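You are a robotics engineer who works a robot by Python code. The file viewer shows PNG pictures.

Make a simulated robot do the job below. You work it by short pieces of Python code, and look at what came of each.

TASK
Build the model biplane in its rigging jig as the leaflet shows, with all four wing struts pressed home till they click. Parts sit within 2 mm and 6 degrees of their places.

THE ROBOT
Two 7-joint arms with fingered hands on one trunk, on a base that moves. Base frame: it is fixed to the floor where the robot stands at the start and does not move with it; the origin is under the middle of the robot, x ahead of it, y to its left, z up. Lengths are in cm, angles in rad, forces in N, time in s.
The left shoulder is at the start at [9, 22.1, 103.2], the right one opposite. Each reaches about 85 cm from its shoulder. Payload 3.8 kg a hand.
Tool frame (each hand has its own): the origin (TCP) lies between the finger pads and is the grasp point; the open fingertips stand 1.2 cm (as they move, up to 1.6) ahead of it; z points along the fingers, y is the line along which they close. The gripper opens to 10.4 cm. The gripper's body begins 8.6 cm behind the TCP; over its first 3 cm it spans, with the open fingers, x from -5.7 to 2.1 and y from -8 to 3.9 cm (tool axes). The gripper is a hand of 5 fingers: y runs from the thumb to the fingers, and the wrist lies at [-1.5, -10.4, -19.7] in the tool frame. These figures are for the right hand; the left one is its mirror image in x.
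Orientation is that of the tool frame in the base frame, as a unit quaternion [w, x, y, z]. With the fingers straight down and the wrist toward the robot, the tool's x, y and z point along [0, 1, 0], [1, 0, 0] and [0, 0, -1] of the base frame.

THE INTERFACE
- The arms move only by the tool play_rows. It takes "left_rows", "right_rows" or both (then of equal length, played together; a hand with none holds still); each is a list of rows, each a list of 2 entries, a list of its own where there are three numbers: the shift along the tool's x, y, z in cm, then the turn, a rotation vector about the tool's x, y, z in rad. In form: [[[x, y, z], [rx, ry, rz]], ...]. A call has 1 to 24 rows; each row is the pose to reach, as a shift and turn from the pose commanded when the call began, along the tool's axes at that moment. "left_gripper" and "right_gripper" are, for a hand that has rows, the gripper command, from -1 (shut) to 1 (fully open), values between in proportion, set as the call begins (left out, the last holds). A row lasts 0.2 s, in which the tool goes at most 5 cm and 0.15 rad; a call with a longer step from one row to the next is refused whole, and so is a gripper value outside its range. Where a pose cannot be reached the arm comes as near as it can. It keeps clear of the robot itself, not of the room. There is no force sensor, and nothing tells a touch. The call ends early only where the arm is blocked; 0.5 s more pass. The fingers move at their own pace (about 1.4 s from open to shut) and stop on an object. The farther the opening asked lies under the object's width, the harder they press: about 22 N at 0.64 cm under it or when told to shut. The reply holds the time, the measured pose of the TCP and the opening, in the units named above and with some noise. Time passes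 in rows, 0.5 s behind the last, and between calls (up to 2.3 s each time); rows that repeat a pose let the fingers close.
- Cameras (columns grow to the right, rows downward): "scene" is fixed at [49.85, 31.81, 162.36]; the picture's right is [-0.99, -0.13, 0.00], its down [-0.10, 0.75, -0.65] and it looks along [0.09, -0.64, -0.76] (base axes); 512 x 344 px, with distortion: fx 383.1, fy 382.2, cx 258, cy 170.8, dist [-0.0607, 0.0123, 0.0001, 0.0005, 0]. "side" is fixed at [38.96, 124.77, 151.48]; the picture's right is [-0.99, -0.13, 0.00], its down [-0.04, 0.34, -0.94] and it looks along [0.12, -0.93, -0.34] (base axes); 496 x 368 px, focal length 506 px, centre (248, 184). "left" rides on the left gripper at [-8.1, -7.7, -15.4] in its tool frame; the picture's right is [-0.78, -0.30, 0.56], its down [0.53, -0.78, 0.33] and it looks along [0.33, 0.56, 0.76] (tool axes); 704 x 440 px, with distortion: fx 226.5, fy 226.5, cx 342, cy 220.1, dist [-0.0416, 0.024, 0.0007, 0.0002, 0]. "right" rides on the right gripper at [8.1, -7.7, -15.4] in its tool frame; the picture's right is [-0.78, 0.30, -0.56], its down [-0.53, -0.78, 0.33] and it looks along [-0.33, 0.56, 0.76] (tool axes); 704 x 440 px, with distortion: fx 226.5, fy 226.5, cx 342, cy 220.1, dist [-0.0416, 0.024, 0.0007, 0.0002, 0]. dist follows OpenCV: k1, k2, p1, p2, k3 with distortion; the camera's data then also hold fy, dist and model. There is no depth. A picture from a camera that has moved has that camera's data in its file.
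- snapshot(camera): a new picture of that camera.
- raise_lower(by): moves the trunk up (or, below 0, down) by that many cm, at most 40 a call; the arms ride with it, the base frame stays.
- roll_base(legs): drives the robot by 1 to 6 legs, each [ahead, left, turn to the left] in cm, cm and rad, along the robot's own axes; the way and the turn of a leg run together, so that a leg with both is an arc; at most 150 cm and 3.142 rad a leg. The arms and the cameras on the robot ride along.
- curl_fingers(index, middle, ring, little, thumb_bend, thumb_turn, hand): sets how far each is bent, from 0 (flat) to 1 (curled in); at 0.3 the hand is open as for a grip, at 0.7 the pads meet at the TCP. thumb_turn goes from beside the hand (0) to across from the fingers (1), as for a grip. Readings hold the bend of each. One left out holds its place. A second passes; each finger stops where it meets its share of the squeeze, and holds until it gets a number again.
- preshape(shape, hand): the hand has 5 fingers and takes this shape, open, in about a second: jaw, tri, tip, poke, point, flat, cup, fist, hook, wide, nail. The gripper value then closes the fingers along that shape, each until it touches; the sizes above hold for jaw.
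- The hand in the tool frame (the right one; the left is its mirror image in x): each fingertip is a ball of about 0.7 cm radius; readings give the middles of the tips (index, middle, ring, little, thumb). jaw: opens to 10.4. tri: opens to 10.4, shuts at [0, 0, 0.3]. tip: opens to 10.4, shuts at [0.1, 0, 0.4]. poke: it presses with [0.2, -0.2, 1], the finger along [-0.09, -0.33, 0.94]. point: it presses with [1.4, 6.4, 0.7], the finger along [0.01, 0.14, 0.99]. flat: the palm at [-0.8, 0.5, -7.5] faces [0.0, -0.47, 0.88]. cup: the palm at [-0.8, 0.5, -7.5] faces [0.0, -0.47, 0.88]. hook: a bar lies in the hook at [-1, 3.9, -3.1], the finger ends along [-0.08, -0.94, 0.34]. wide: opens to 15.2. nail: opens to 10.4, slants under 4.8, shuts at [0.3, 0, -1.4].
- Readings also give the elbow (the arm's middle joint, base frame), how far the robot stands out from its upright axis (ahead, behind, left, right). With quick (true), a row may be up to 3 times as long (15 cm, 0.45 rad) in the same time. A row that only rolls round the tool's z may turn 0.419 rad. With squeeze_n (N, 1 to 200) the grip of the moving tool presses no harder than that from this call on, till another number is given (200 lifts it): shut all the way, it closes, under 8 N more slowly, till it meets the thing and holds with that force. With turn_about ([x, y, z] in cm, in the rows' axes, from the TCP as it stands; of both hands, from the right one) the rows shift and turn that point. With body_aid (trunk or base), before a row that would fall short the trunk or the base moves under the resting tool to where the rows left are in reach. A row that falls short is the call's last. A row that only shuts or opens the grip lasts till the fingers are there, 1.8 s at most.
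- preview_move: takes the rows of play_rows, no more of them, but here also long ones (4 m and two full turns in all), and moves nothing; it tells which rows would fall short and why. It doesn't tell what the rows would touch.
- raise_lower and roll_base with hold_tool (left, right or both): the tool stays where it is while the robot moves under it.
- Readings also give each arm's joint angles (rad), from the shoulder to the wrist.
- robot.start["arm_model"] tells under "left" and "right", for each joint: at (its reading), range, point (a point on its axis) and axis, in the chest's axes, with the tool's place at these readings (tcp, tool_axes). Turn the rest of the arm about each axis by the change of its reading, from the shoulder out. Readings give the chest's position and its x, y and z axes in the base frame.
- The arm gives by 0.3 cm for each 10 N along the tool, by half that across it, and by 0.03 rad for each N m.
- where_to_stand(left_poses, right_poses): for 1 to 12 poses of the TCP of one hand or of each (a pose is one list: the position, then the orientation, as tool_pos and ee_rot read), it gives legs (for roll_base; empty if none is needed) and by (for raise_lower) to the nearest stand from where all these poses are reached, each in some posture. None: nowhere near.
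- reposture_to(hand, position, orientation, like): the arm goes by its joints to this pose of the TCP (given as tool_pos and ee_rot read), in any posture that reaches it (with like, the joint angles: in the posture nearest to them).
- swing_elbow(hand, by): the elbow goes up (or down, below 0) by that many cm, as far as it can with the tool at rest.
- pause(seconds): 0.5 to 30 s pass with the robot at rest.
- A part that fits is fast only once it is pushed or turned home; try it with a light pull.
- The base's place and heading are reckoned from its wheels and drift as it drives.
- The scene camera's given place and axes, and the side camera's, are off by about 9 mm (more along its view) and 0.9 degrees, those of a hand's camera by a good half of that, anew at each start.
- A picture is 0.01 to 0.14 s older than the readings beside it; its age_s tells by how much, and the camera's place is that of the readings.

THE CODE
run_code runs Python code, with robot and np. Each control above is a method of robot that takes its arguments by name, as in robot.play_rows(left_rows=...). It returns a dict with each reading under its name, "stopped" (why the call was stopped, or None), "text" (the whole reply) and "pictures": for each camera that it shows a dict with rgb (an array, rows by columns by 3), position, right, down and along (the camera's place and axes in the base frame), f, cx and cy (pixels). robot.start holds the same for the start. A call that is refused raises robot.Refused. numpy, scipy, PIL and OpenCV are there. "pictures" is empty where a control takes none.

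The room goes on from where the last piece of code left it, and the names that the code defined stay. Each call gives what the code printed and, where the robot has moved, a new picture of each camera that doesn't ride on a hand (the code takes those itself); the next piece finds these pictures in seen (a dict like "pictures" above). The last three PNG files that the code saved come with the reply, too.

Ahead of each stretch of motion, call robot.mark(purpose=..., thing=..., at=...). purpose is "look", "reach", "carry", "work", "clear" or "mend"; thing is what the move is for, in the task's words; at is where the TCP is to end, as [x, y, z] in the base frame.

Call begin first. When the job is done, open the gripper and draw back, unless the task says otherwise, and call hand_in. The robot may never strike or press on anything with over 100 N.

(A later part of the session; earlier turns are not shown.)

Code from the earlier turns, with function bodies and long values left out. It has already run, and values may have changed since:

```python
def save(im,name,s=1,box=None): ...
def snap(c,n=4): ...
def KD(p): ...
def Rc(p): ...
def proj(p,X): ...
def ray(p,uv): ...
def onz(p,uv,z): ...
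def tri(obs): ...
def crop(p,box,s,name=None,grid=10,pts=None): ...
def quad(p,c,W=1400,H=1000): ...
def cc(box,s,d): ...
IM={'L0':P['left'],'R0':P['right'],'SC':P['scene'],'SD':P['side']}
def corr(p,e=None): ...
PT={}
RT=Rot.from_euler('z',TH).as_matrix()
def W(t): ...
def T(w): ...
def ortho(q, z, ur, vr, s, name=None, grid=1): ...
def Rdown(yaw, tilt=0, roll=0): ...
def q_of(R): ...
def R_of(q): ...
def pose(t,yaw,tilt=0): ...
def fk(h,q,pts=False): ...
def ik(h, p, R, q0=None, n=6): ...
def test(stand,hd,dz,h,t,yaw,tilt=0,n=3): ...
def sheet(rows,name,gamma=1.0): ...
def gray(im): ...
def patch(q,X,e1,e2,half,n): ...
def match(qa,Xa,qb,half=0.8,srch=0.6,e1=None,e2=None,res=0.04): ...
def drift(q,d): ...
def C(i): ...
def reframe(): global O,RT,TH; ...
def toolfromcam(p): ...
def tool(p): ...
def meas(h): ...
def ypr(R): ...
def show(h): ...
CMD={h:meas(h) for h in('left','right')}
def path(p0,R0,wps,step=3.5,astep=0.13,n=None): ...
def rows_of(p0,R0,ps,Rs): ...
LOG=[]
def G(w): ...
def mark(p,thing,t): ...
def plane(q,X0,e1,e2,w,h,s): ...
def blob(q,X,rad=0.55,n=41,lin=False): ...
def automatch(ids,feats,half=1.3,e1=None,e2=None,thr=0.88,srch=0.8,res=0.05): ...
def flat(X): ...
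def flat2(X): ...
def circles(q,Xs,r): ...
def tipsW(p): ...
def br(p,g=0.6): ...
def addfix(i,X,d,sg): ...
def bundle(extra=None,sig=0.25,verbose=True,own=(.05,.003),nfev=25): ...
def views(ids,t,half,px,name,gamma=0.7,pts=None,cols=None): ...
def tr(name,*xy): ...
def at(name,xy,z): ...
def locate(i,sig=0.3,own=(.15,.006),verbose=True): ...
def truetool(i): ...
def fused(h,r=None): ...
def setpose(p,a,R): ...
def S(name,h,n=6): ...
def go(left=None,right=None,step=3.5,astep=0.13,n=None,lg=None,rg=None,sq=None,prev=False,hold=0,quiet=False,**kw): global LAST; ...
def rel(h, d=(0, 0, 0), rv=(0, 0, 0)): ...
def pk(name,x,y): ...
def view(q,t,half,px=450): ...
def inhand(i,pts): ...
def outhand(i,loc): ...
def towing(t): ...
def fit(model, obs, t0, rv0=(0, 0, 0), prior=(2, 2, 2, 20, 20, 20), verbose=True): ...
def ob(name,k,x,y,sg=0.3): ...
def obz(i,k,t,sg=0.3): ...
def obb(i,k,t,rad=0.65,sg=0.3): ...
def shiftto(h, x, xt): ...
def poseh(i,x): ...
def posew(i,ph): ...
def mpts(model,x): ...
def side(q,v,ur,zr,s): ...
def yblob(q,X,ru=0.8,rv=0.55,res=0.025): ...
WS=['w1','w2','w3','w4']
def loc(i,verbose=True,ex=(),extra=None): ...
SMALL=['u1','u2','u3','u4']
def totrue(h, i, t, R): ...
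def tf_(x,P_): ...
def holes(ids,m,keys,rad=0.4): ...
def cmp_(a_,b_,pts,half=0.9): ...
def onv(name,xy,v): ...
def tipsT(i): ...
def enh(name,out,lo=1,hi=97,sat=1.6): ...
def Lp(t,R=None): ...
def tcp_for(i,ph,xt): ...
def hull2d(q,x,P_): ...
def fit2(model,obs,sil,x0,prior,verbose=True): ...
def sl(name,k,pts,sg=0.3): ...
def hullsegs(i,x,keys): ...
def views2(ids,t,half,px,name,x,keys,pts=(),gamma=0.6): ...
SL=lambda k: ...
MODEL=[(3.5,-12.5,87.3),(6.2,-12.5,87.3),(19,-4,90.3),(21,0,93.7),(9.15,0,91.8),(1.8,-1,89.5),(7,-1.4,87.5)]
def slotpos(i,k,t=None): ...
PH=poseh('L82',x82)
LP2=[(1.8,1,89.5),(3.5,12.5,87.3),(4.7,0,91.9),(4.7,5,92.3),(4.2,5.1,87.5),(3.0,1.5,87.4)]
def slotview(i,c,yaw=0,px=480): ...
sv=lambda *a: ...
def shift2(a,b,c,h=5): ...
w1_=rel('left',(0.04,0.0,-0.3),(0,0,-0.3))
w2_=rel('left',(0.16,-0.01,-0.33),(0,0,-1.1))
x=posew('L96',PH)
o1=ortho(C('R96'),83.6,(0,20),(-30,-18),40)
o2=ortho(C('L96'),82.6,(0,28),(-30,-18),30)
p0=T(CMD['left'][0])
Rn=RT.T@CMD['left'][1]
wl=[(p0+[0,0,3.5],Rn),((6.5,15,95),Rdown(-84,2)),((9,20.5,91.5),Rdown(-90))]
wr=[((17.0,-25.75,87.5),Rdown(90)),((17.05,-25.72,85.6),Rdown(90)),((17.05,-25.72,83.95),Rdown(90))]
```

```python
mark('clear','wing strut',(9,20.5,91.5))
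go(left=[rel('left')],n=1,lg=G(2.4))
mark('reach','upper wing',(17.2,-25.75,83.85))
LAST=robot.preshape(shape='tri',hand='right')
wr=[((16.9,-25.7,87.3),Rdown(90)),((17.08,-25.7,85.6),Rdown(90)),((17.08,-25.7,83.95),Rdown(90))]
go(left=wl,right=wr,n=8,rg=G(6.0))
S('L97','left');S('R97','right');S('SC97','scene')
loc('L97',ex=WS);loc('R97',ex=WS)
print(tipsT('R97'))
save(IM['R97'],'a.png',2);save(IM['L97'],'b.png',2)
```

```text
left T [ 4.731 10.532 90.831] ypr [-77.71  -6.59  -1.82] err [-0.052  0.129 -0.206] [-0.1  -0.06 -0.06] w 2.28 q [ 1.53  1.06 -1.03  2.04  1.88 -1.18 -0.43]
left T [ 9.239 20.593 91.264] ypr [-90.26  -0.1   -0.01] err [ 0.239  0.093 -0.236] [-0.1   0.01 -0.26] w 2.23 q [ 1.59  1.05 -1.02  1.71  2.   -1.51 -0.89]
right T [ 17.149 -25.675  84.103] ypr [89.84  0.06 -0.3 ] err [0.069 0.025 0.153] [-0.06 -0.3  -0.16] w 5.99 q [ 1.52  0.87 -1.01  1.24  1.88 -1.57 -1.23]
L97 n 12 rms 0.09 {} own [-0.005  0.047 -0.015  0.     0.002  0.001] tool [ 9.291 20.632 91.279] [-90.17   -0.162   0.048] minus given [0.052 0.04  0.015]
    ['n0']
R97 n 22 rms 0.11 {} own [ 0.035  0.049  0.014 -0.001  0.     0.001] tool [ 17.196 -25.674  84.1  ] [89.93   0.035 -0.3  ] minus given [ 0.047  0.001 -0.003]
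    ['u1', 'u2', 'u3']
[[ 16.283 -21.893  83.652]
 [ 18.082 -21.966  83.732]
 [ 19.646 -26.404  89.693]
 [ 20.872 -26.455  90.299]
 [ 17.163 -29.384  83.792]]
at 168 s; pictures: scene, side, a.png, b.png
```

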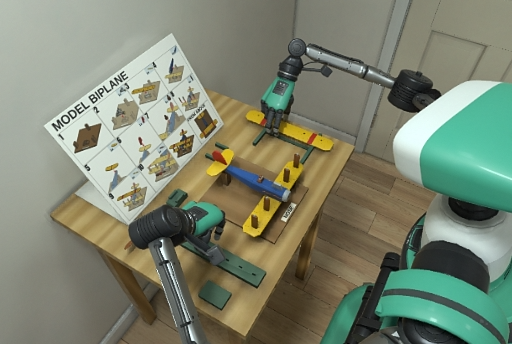

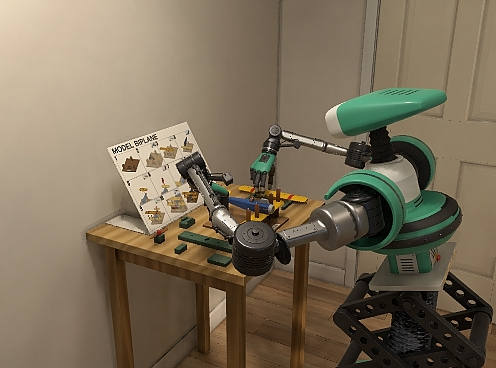

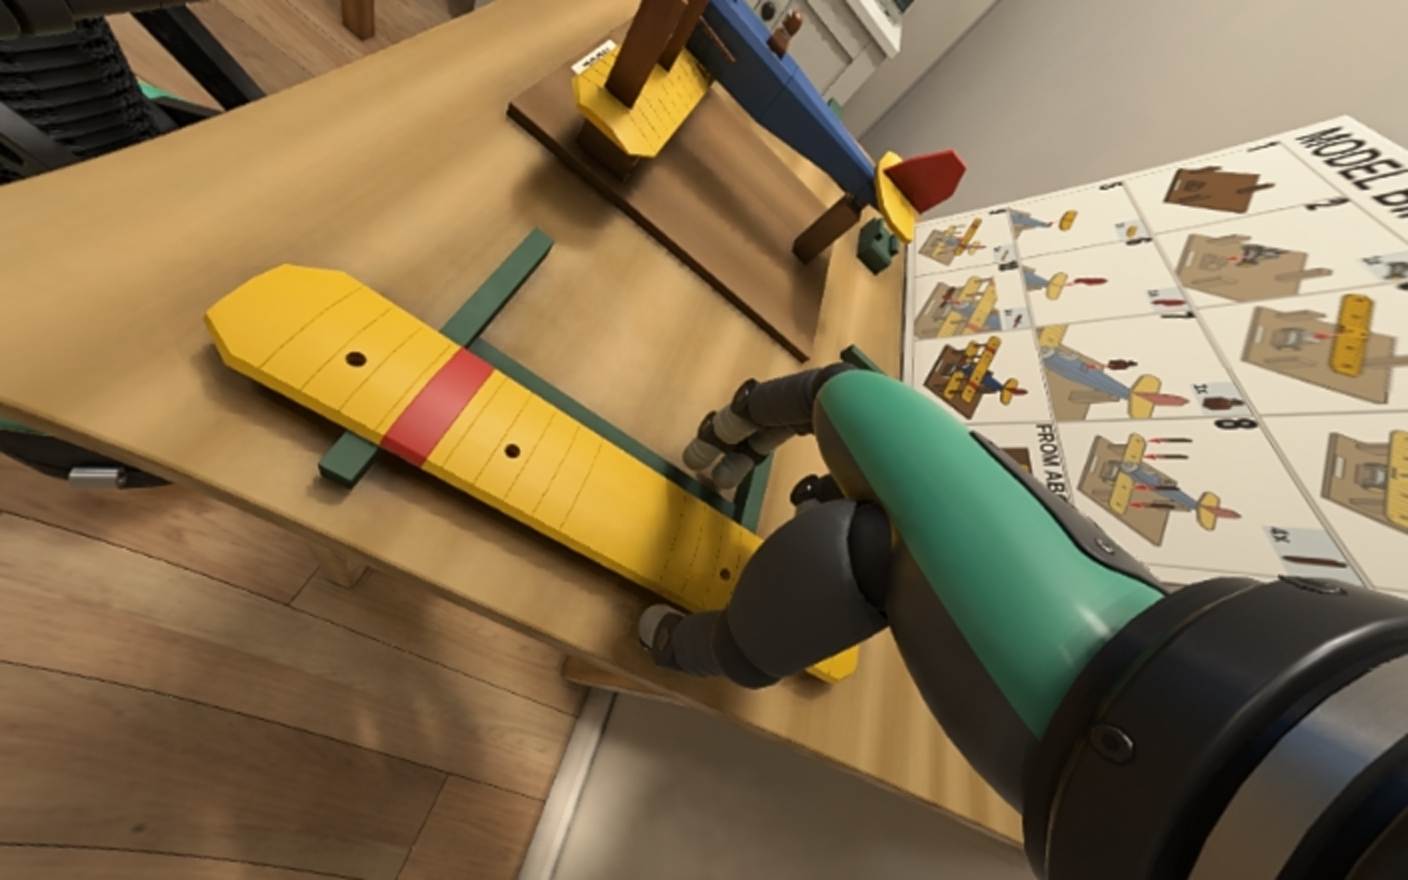

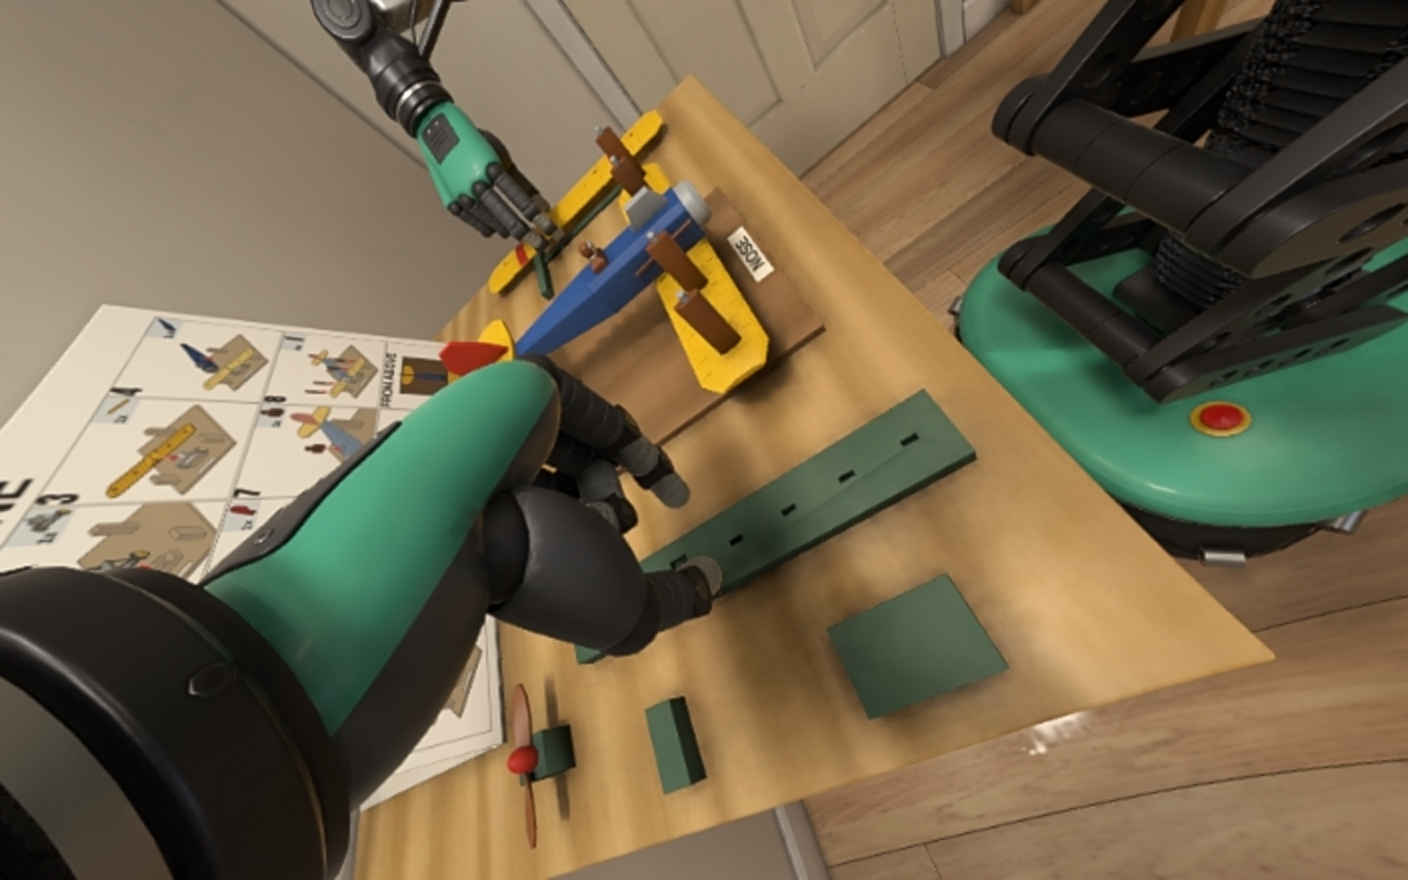

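```python
views(['R4','R96','R97'],(2.5,-25.8,83.6),3.5,500,'a.png',gamma=0.8)
print({k:T(PT[k]).round(3) for k in SMALL})
views(['L97'],(4.75,7.5,91),4.5,700,'b.png',gamma=0.6,pts=[(4.75,v,92.45) for v in (5.05,10.55)])
views(['L97','L96','R96'],(4.85,-7.7,91.5),3.5,500,'c.png',gamma=0.6,pts=[(4.83,v,92.45) for v in (-4.95,-10.45)])
```

```text
{'u1': array([  3.993, -26.26 ,  83.866]), 'u2': array([  9.486, -26.263,  83.873]), 'u3': array([ 19.481, -26.257,  83.879]), 'u4': array([ 24.993, -26.261,  83.885])}
at 168 s; pictures: a.png, b.png, c.png
```

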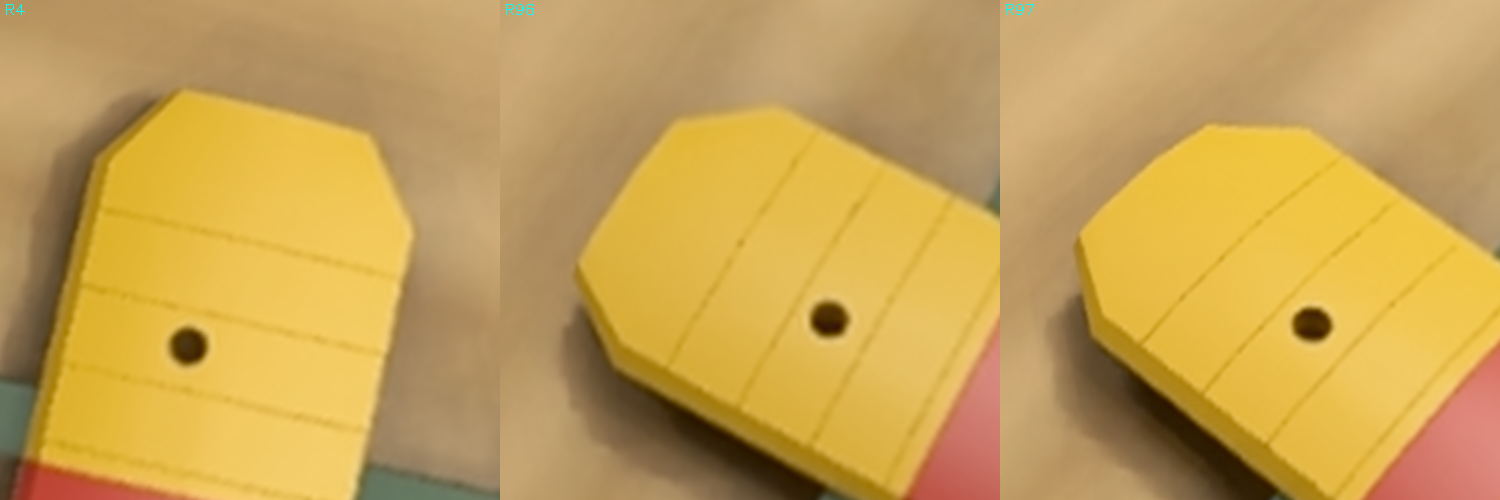

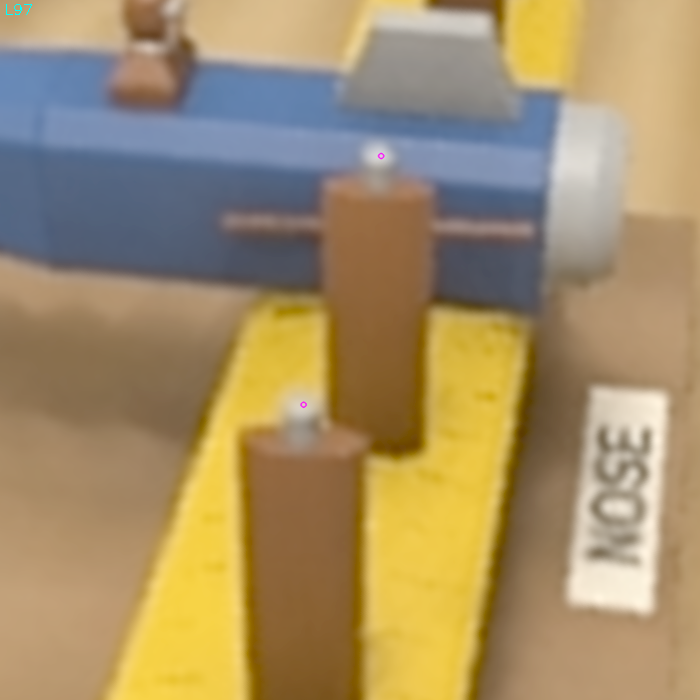

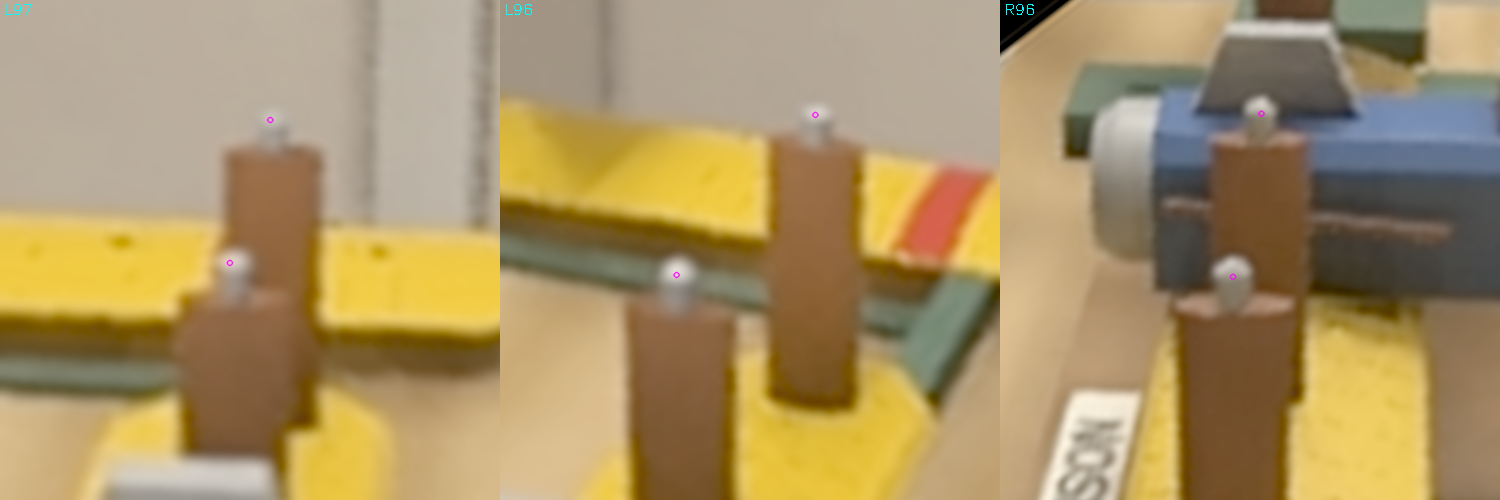

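```python
cs={'A':[(414,235),(778,106),(1309,128)],'B':[(372,134),(675,123),(1210,125)],'Cc':[(187,88),(582,262),(1082,233)],'D':[(96,158),(614,367),(1092,335)],'E':[(110,161),(620,340),(1103,317)]}
UW={}
o=np.array([14.488,-26.26,83.875])
for k,v in cs.items():
    X,r=tr('a.png',*v); d=X-o; UW[k]=np.array([d[1],-d[0],d[2]]); print(k,X,UW[k],r)
for k,v in zip(['h1','h2','h3','h4'],[10.5,5,-5,-10.5]): UW[k]=np.array([0,v,0.])
for k in list(cs): UW[k+'r']=UW[k]*[1,-1,1]
go(right=[rel('right',(0,-0.06,-0.3))],n=1)
S('R98','right');loc('R98',ex=WS);print(tipsT('R98')[[0,1,4]])
```

```text
A [  1.751 -23.609  83.56 ] [ 2.651 12.737 -0.315] 0.4
B [  0.503 -24.481  83.378] [ 1.779 13.985 -0.497] 0.9
Cc [  0.525 -27.153  83.631] [-0.893 13.963 -0.244] 1.2
D [  1.733 -28.198  83.551] [-1.938 12.755 -0.324] 0.4
E [  1.736 -27.952  83.835] [-1.692 12.752 -0.04 ] 1.0
right T [ 17.182 -25.798  83.811] ypr [89.88  0.04 -0.35] err [ 0.102 -0.038  0.161] [-0.04 -0.35 -0.12] w 5.99 q [ 1.51  0.87 -1.01  1.24  1.88 -1.57 -1.23]
R98 n 21 rms 0.10 {} own [-0.043  0.059  0.016 -0.001  0.001  0.   ] tool [ 17.169 -25.841  83.75 ] [89.931  0.042 -0.315] minus given [-0.013 -0.043 -0.061]
    ['u1', 'u2']
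[[ 16.256 -22.06   83.302]
 [ 18.056 -22.132  83.382]
 [ 17.136 -29.551  83.442]]
at 168 s; pictures: scene, side
```

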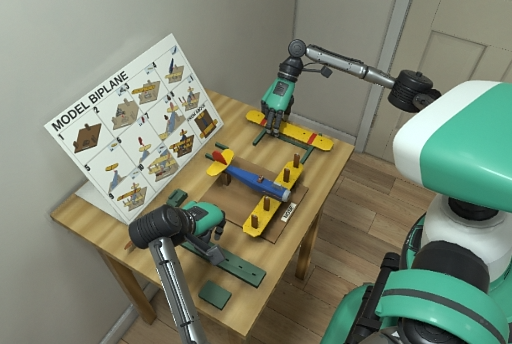

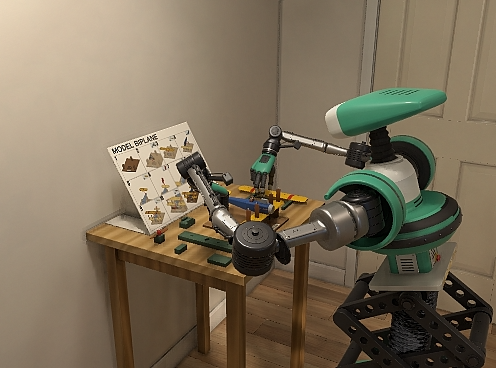

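```python
go(right=[rel('right')],n=1,rg=-1,sq=12)
SMALL0=list(SMALL); SMALL.clear()
S('R99','right');loc('R99',ex=WS);print(tipsT('R99')[[0,1,4]])
cmp_('R98','R99',[(3.99,-26.26,83.87),(9.49,-26.26,83.87),(1.75,-23.6,83.56),(1.73,-28.0,83.7)])
views(['R98','R99'],(14,-26,83.6),7,700,'a.png',gamma=0.7)
```

```text
right T [ 17.16  -25.81   83.842] ypr [89.89  0.08 -0.35] err [ 0.08  -0.05   0.192] [-0.08 -0.35 -0.11] w 4.07 q [ 1.51  0.87 -1.01  1.24  1.88 -1.57 -1.23]
R99 n 19 rms 0.06 {} own [-0.001  0.028  0.054 -0.001  0.    -0.001] tool [ 17.179 -25.787  83.792] [89.882  0.025 -0.296] minus given [ 0.019  0.023 -0.051]
    []
[[ 16.337 -23.045  83.356]
 [ 18.157 -23.019  83.415]
 [ 17.225 -28.637  83.483]]
R98 R99 (3.99, -26.26, 83.87) [0.009 0.146] 0.99
R98 R99 (9.49, -26.26, 83.87) [0.012 0.104] 0.99
R98 R99 (1.75, -23.6, 83.56) [0.017 0.158] 1.0
R98 R99 (1.73, -28.0, 83.7) [0.012 0.157] 1.0
at 169 s; pictures: scene, side, a.png
```

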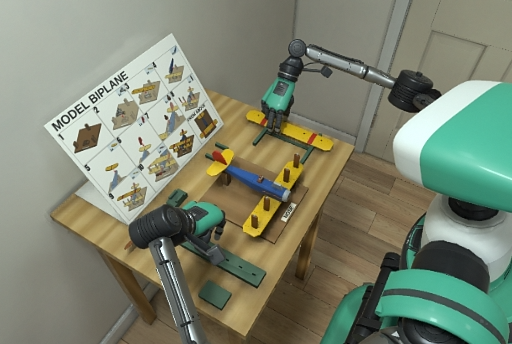

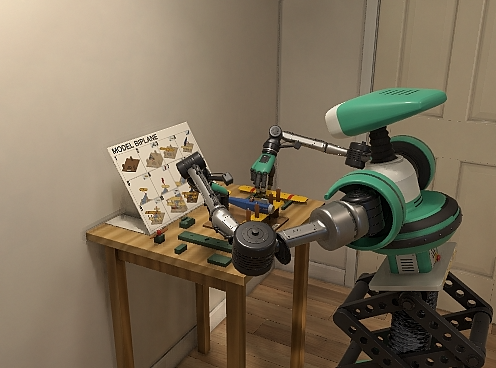

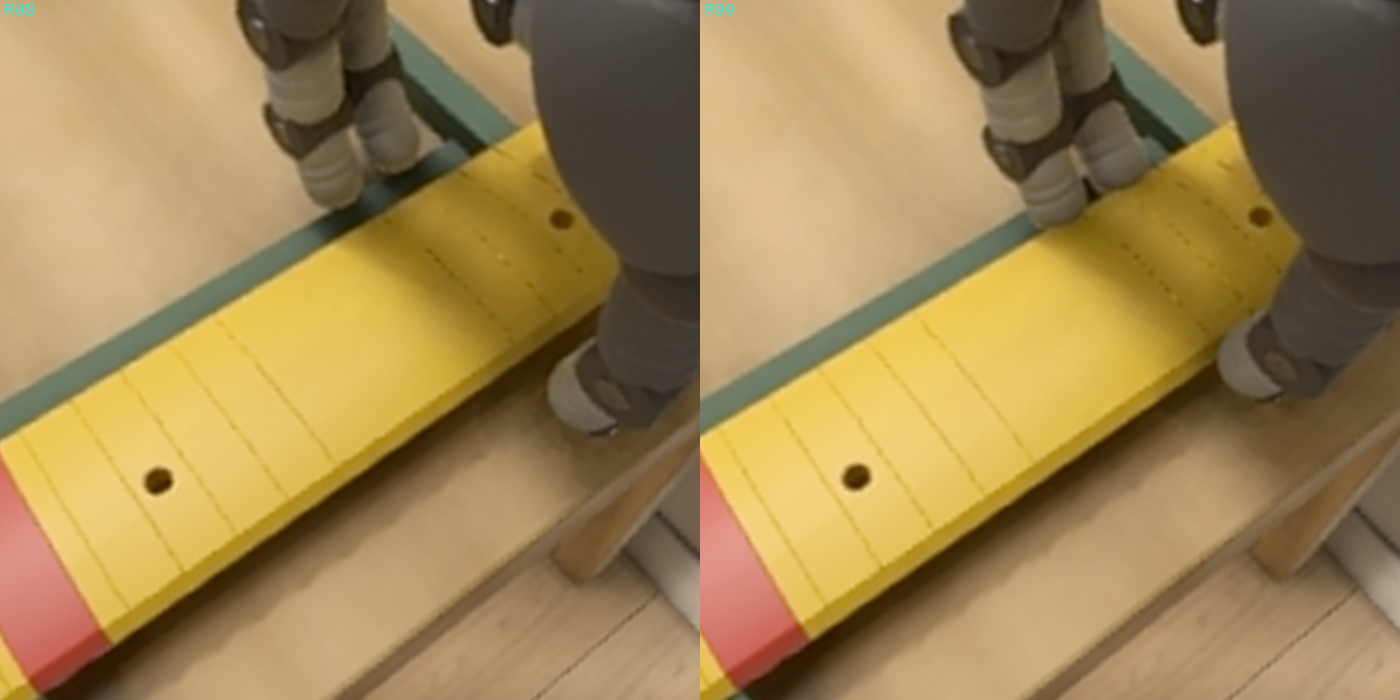

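```python
mark('carry','upper wing',(5.2,-2.65,92.4))
p0=T(CMD['right'][0])
go(right=[(p0+[0,0,1.2],Rdown(90)),(p0+[-0.2,0.2,5.5],Rdown(89))],n=4)
S('R100','right');S('L100','left');loc('R100',ex=WS);loc('L100',ex=WS)
xu=np.array([14.495,-26.2,83.875,0,0,89.6]); PU=poseh('R99',xu)
x=posew('R100',PU);print(x)
P=mpts(UW,x)
views(['R99','R100'],P['h2']+[0,0,-3],11,750,'a.png',gamma=0.7,pts=[P[k] for k in UW])
save(IM['R100'],'b.png',2)
```

```text
right T [ 16.999 -25.395  89.077] ypr [88.8   0.07 -0.41] err [ 0.119  0.165 -0.073] [-0.08 -0.41 -0.2 ] w 1.17 q [ 1.59  0.86 -0.97  1.26  1.88 -1.64 -1.14]
R100 n 17 rms 0.07 {} own [ 0.009  0.032  0.02   0.     0.001 -0.   ] tool [ 17.021 -25.412  89.05 ] [88.792  0.083 -0.377] minus given [ 0.022 -0.016 -0.027]
    []
L100 n 12 rms 0.09 {} own [ 0.015  0.029 -0.03   0.     0.002 -0.001] tool [ 9.288 20.578 91.243] [-90.159  -0.125   0.045] minus given [0.023 0.036 0.023]
    ['n0']
[ 14.329 -25.774  89.13   -0.11   -0.018  88.51 ]
at 171 s; pictures: scene, side, a.png, b.png
```

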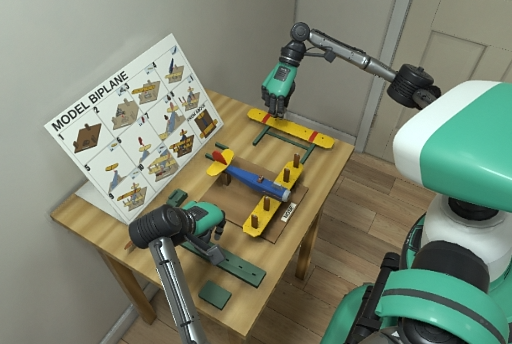

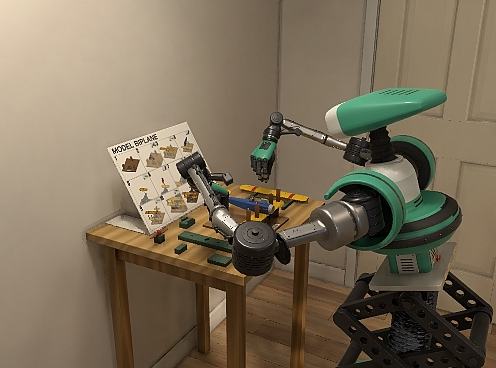

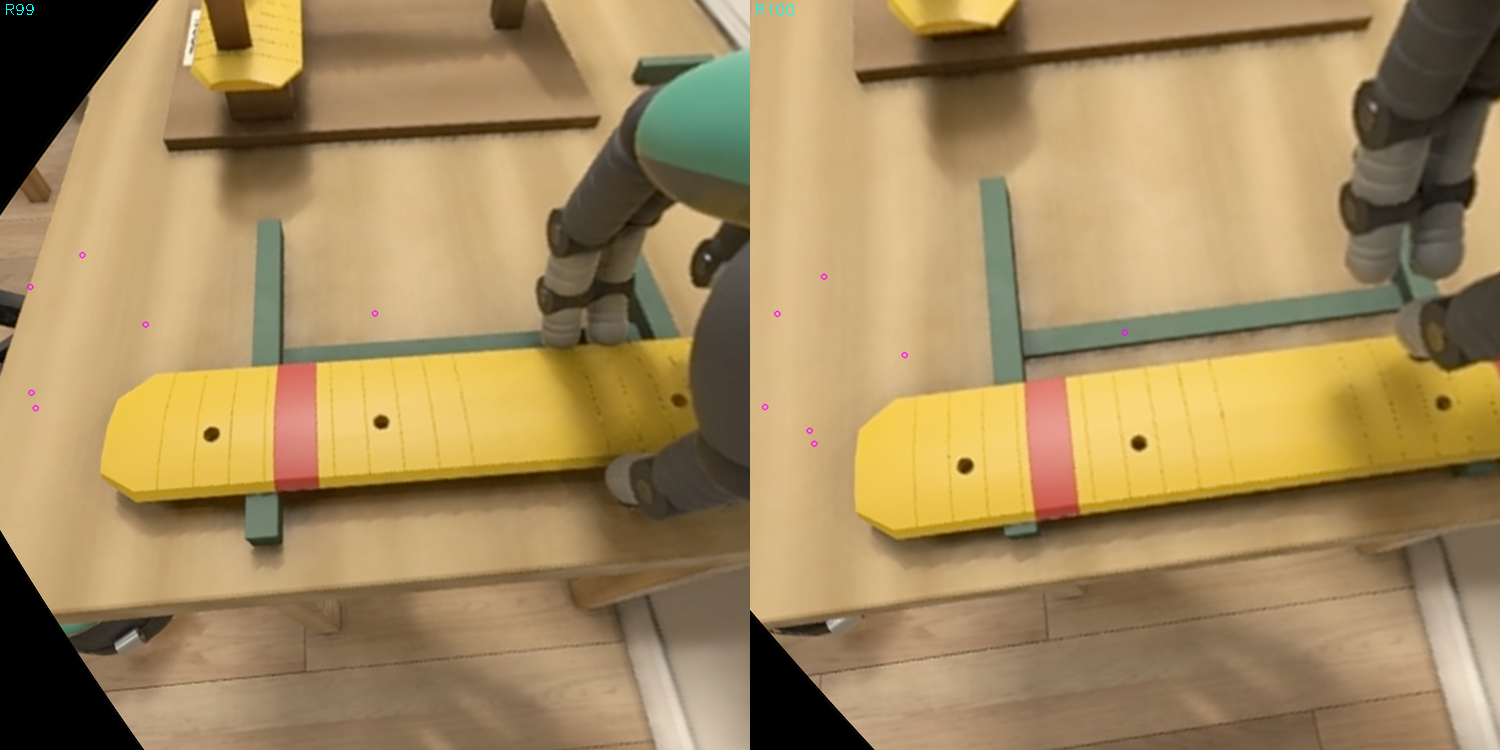

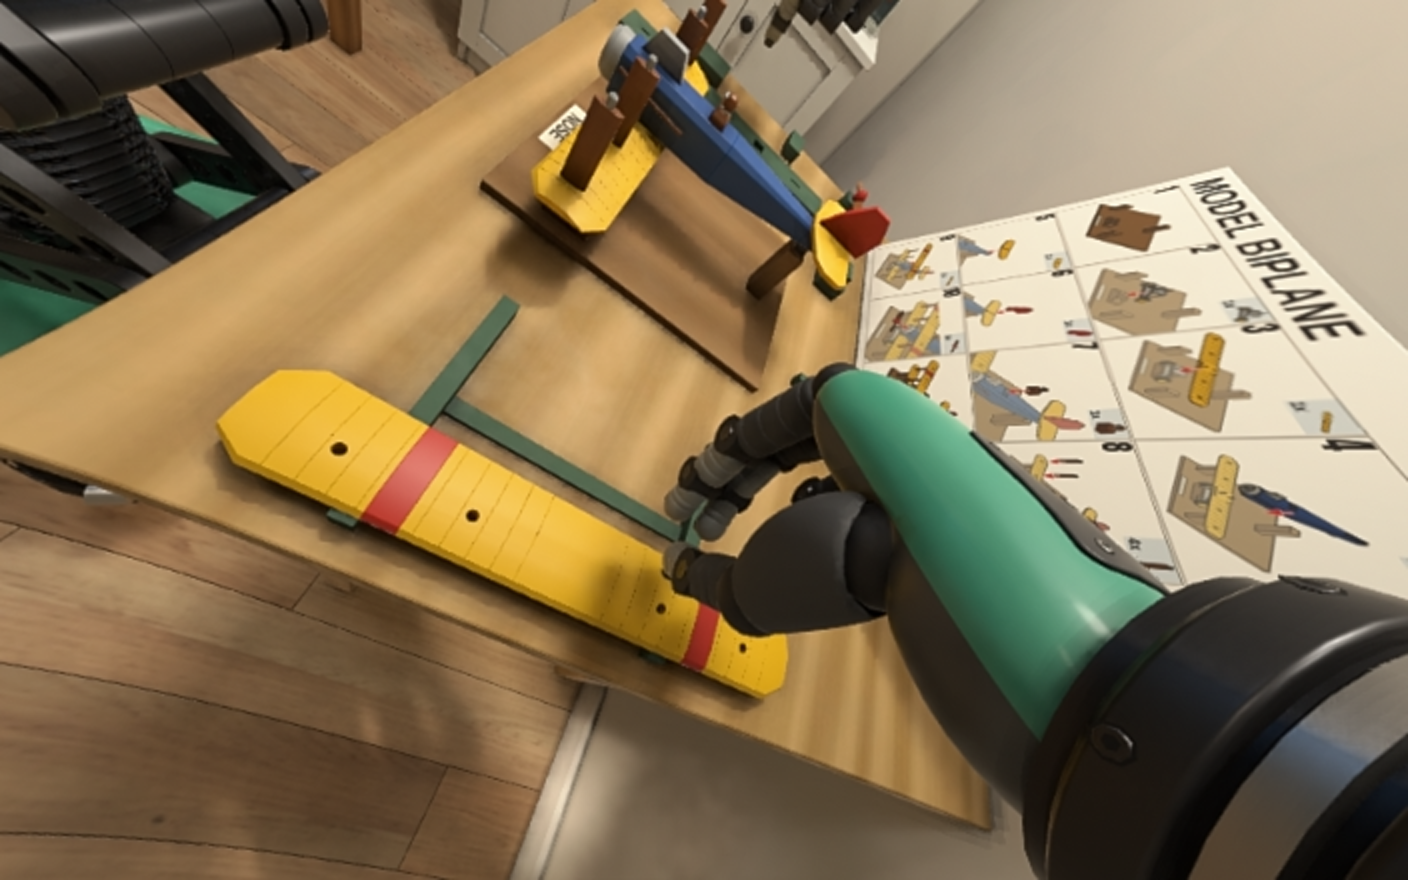

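```python
print(LAST['right_fingertips'],LAST['right_bend'])
S('SC100','scene')
obs=[]
for k,u in zip(['h1','h2','h3','h4'],[3.99,9.49,19.48,24.99]):
    X=W((u,-26.8,83.875))
    for _ in range(3):
        b=blob(C('R100'),X,0.8); X=onz(C('R100'),b,83.875)[0]
    print(k,T(X))
views(['R96','R100','R97','L97','R4','R9'],(6.0,-22.6,82.6),2.0,480,'a.png',gamma=0.6,cols=3)
views(['R96','R100','R97','L97','R4','R9'],(5.6,-15.2,82.8),1.6,480,'b.png',gamma=0.6,cols=3)
```

```text
[[0.79, 1.54, 0.41], [-0.95, 1.26, 0.36], [-2.47, -0.7, -5.64], [-3.56, -0.81, -6.17], [0.04, -1.38, 0.27]] [0.64, 0.65, 0.95, 0.96, 0.66, 1.0]
h1 [  4.079 -27.138  83.875]
h2 [  9.566 -27.16   83.875]
h3 [ 19.464 -27.165  83.875]
h4 [ 24.72  -25.875  83.875]
at 171 s; pictures: a.png, b.png
```

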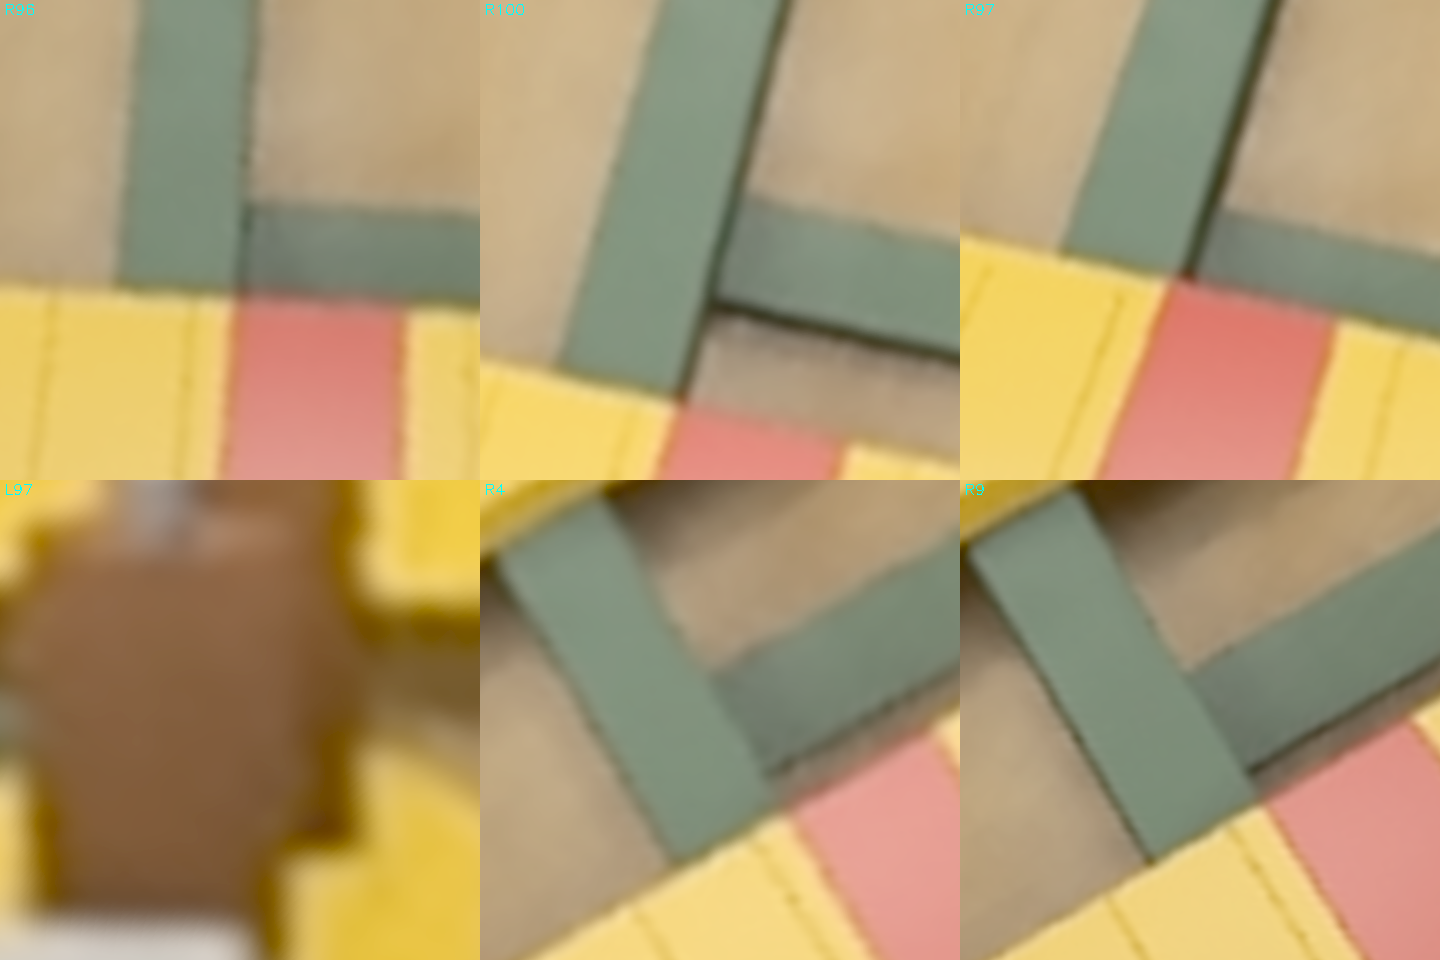

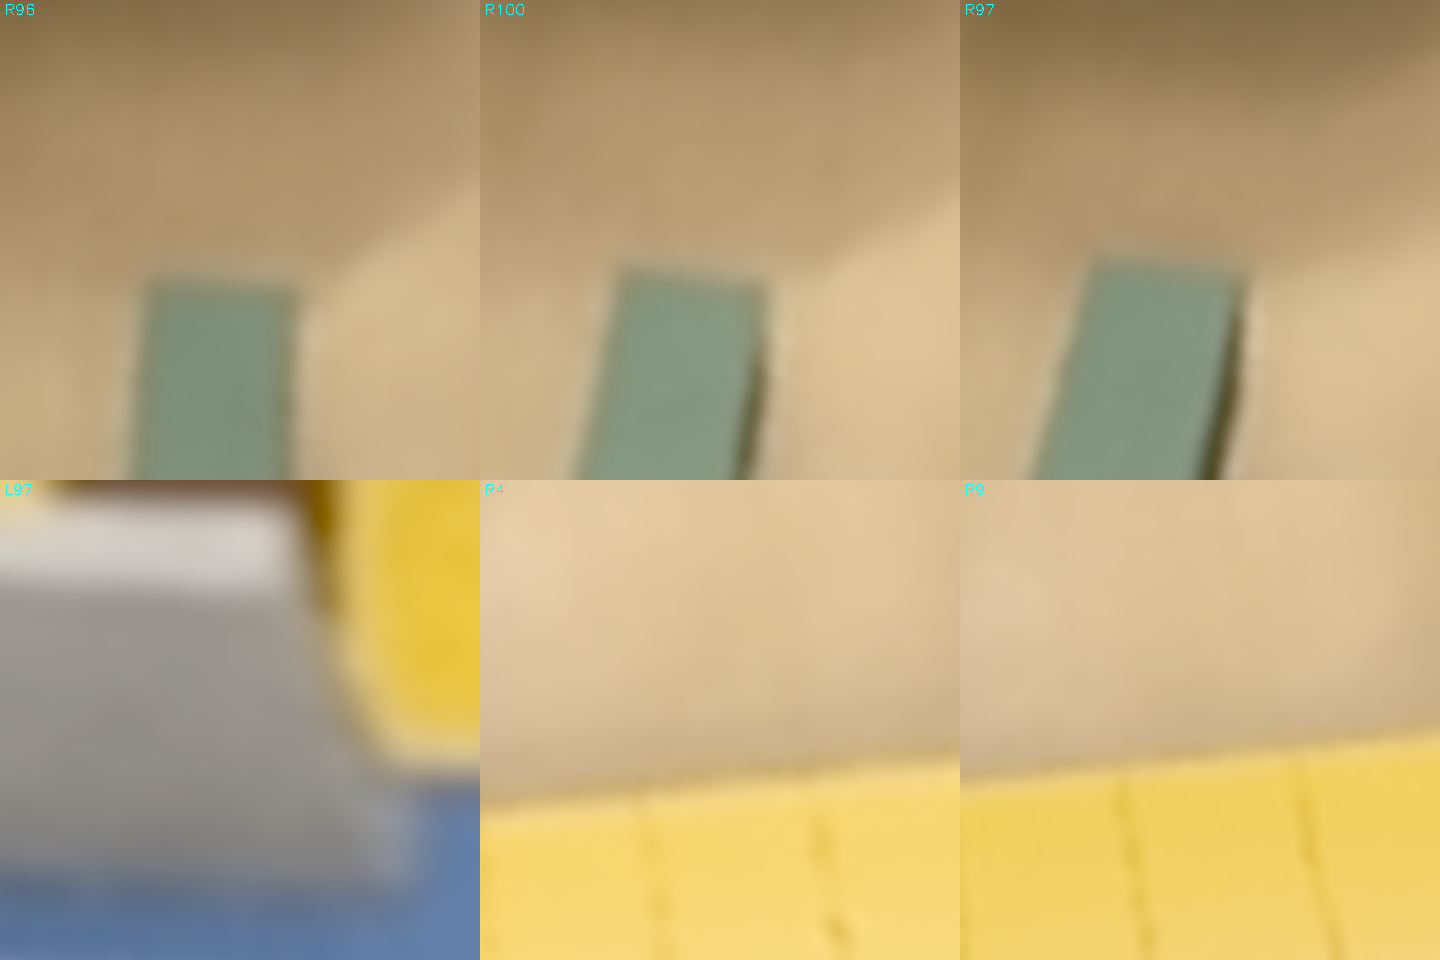

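```python
views(['R96','R100','R97','L97','R4','R9'],(6.0,-22.6,82.6),2.0,480,'a.png',gamma=0.6,cols=3)
for z in (82.25,82.45,82.65):
    print(z,'bar far edge',[round(at('a.png',p,z)[1],2) for p in [(380,207),(860,222),(1330,233),(860,600),(1340,593)]],'near top',[round(at('a.png',p,z)[1],2) for p in [(860,328),(1350,712)]],'near foot',[round(at('a.png',p,z)[1],2) for p in [(860,345)]])
for z in (83.1,83.3,83.5):
    print(z,'rest left edge',[round(at('a.png',p,z)[0],2) for p in [(128,150),(612,150),(1100,130),(590,720),(1065,720)]],'TE',[round(at('a.png',p,z)[1],2) for p in [(330,299),(1260,299),(860,765),(1340,757)]])
# wing edges seen from the low left camera
views(['L100','L97','SC100'],(8,-26,83.4),3,500,'b.png',gamma=0.6)
views(['R97','R100','R9'],(5.6,-28.7,83.2),1.8,500,'c.png',gamma=0.6)
```

```text
82.25 bar far edge [np.float64(-22.04), np.float64(-22.0), np.float64(-22.04), np.float64(-22.27), np.float64(-22.19)] near top [np.float64(-22.96), np.float64(-23.13)] near foot [np.float64(-23.11)]
82.45 bar far edge [np.float64(-22.14), np.float64(-22.09), np.float64(-22.16), np.float64(-22.3), np.float64(-22.23)] near top [np.float64(-23.04), np.float64(-23.16)] near foot [np.float64(-23.19)]
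82.65 bar far edge [np.float64(-22.25), np.float64(-22.19), np.float64(-22.29), np.float64(-22.32), np.float64(-22.27)] near top [np.float64(-23.13), np.float64(-23.18)] near foot [np.float64(-23.28)]
83.1 rest left edge [np.float64(5.04), np.float64(5.0), np.float64(5.0), np.float64(5.05), np.float64(5.01)] TE [np.float64(-23.33), np.float64(-23.33), np.float64(-23.55), np.float64(-23.52)]
83.3 rest left edge [np.float64(5.06), np.float64(5.03), np.float64(5.05), np.float64(5.05), np.float64(5.0)] TE [np.float64(-23.43), np.float64(-23.44), np.float64(-23.56), np.float64(-23.54)]
83.5 rest left edge [np.float64(5.07), np.float64(5.06), np.float64(5.09), np.float64(5.04), np.float64(4.99)] TE [np.float64(-23.52), np.float64(-23.56), np.float64(-23.58), np.float64(-23.57)]
at 171 s; pictures: a.png, b.png, c.png
```

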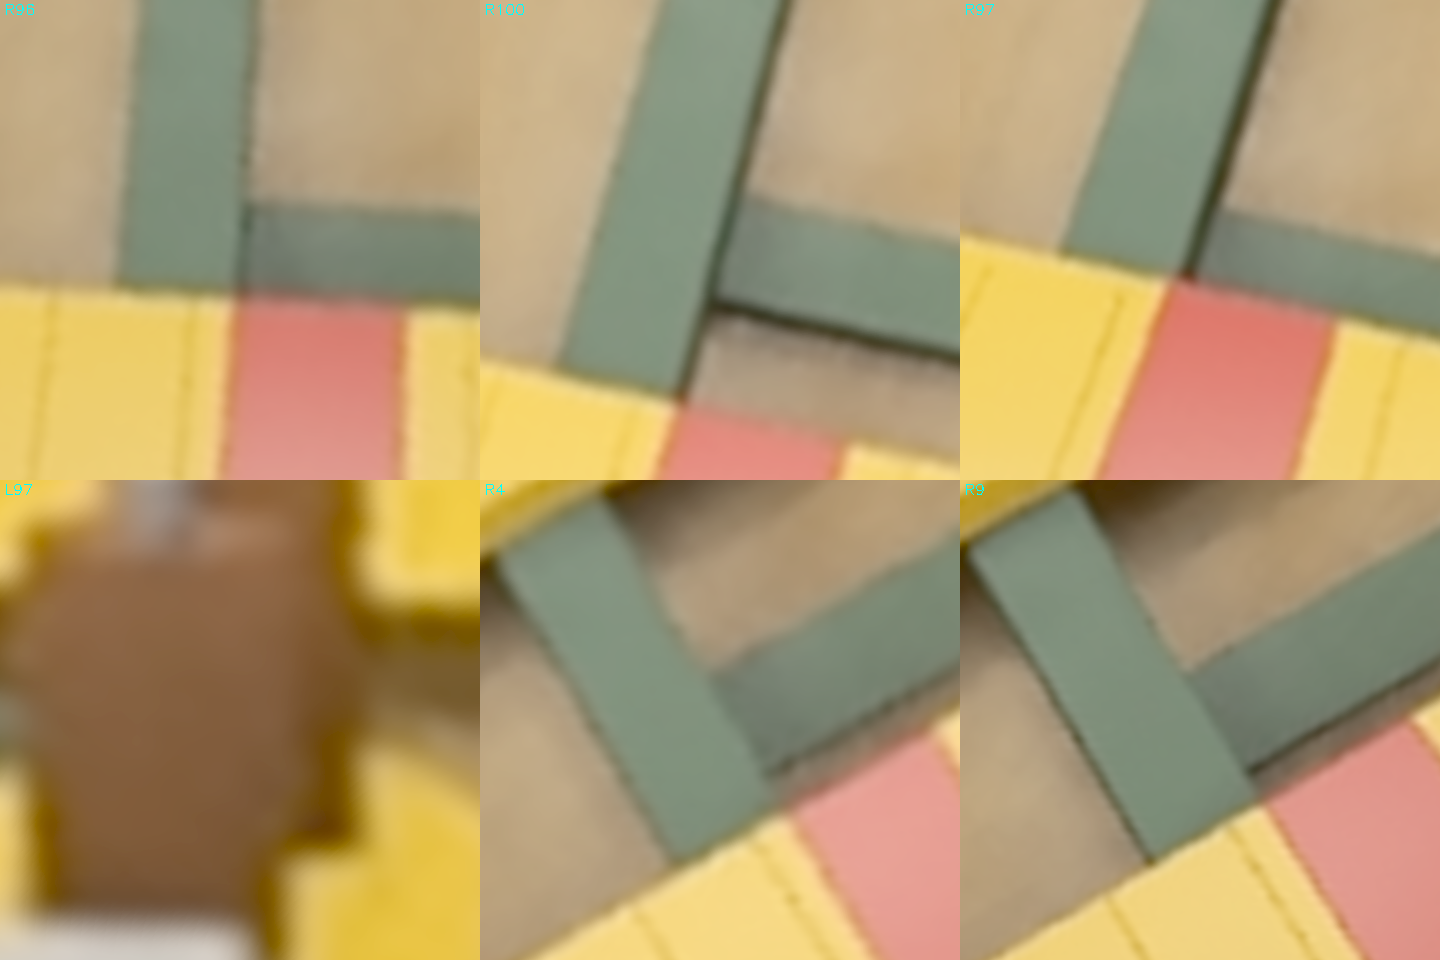

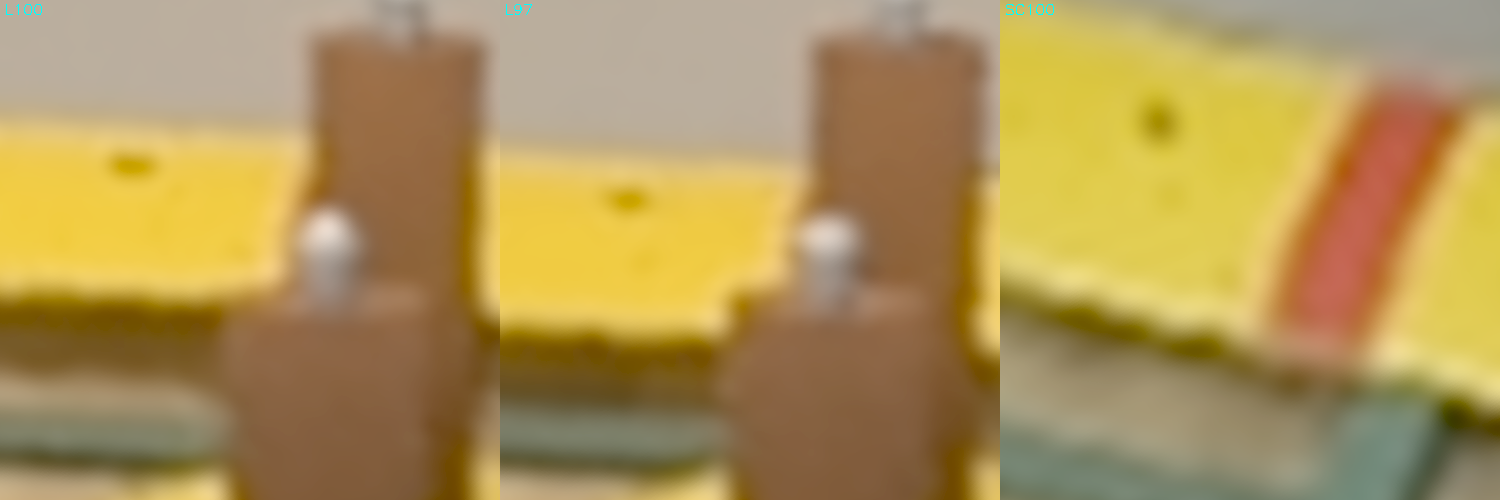

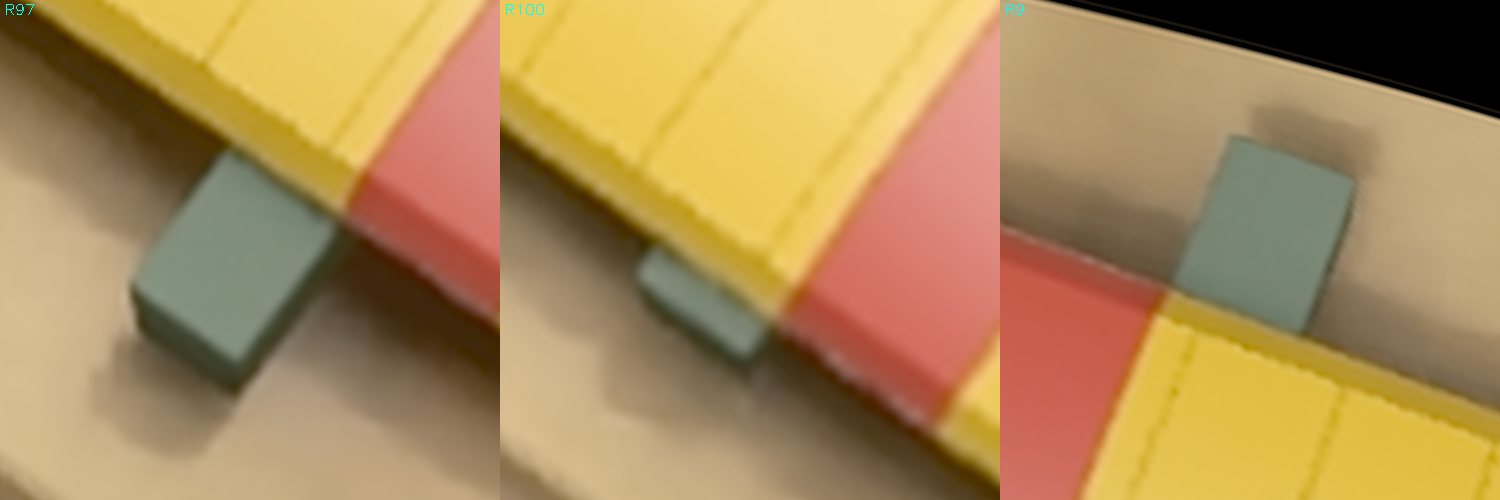

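```python
RG=Rdown(90,-2.7)
print(RG.round(3))
mark('mend','upper wing',(17.25,-26.93,83.56))
go(right=[((17.1,-26.7,86.8),RG),((17.15,-26.9,84.7),RG)],n=4,rg=G(5.3))
S('R101','right');loc('R101',ex=WS);print(tipsT('R101')[[0,1,4]])
def hole(i,t,rad=0.55):
    X=W(t)
    for _ in range(3):
        b=blob(C(i),X,rad)
        if b is None: return None
        X=onz(C(i),b,t[2])[0]
    return T(X)
print([hole('R101',(u,-27.15,83.875)) for u in (4.07,9.56,19.56)])
views(['R101'],(17,-26.5,83.6),5,700,'a.png',gamma=0.7,pts=[np.array([[12,-24.5,83.55],[19,-24.5,83.55]]),np.array([[12,-29.1,83.55],[19,-29.1,83.55]])])
```

```text
[[-1.     0.     0.   ]
 [ 0.     0.999  0.047]
 [ 0.     0.047 -0.999]]
right T [ 17.045 -26.795  84.837] ypr [90.12 -2.69 -0.08] err [-0.105  0.105  0.137] [-0.01 -0.08  0.12] w 5.13 q [ 1.54  0.88 -1.    1.21  1.94 -1.59 -1.26]
R101 n 17 rms 0.08 {} own [-0.011  0.043  0.081 -0.     0.    -0.001] tool [ 17.079 -26.78   84.754] [90.112 -2.705 -0.046] minus given [ 0.034  0.015 -0.084]
    []
[[ 16.183 -23.348  84.545]
 [ 17.953 -23.471  84.47 ]
 [ 17.036 -30.171  84.273]]
[array([  4.007, -27.146,  83.875]), array([  9.522, -27.165,  83.875]), array([ 19.544, -27.192,  83.875])]
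at 172 s; pictures: scene, side, a.png
```

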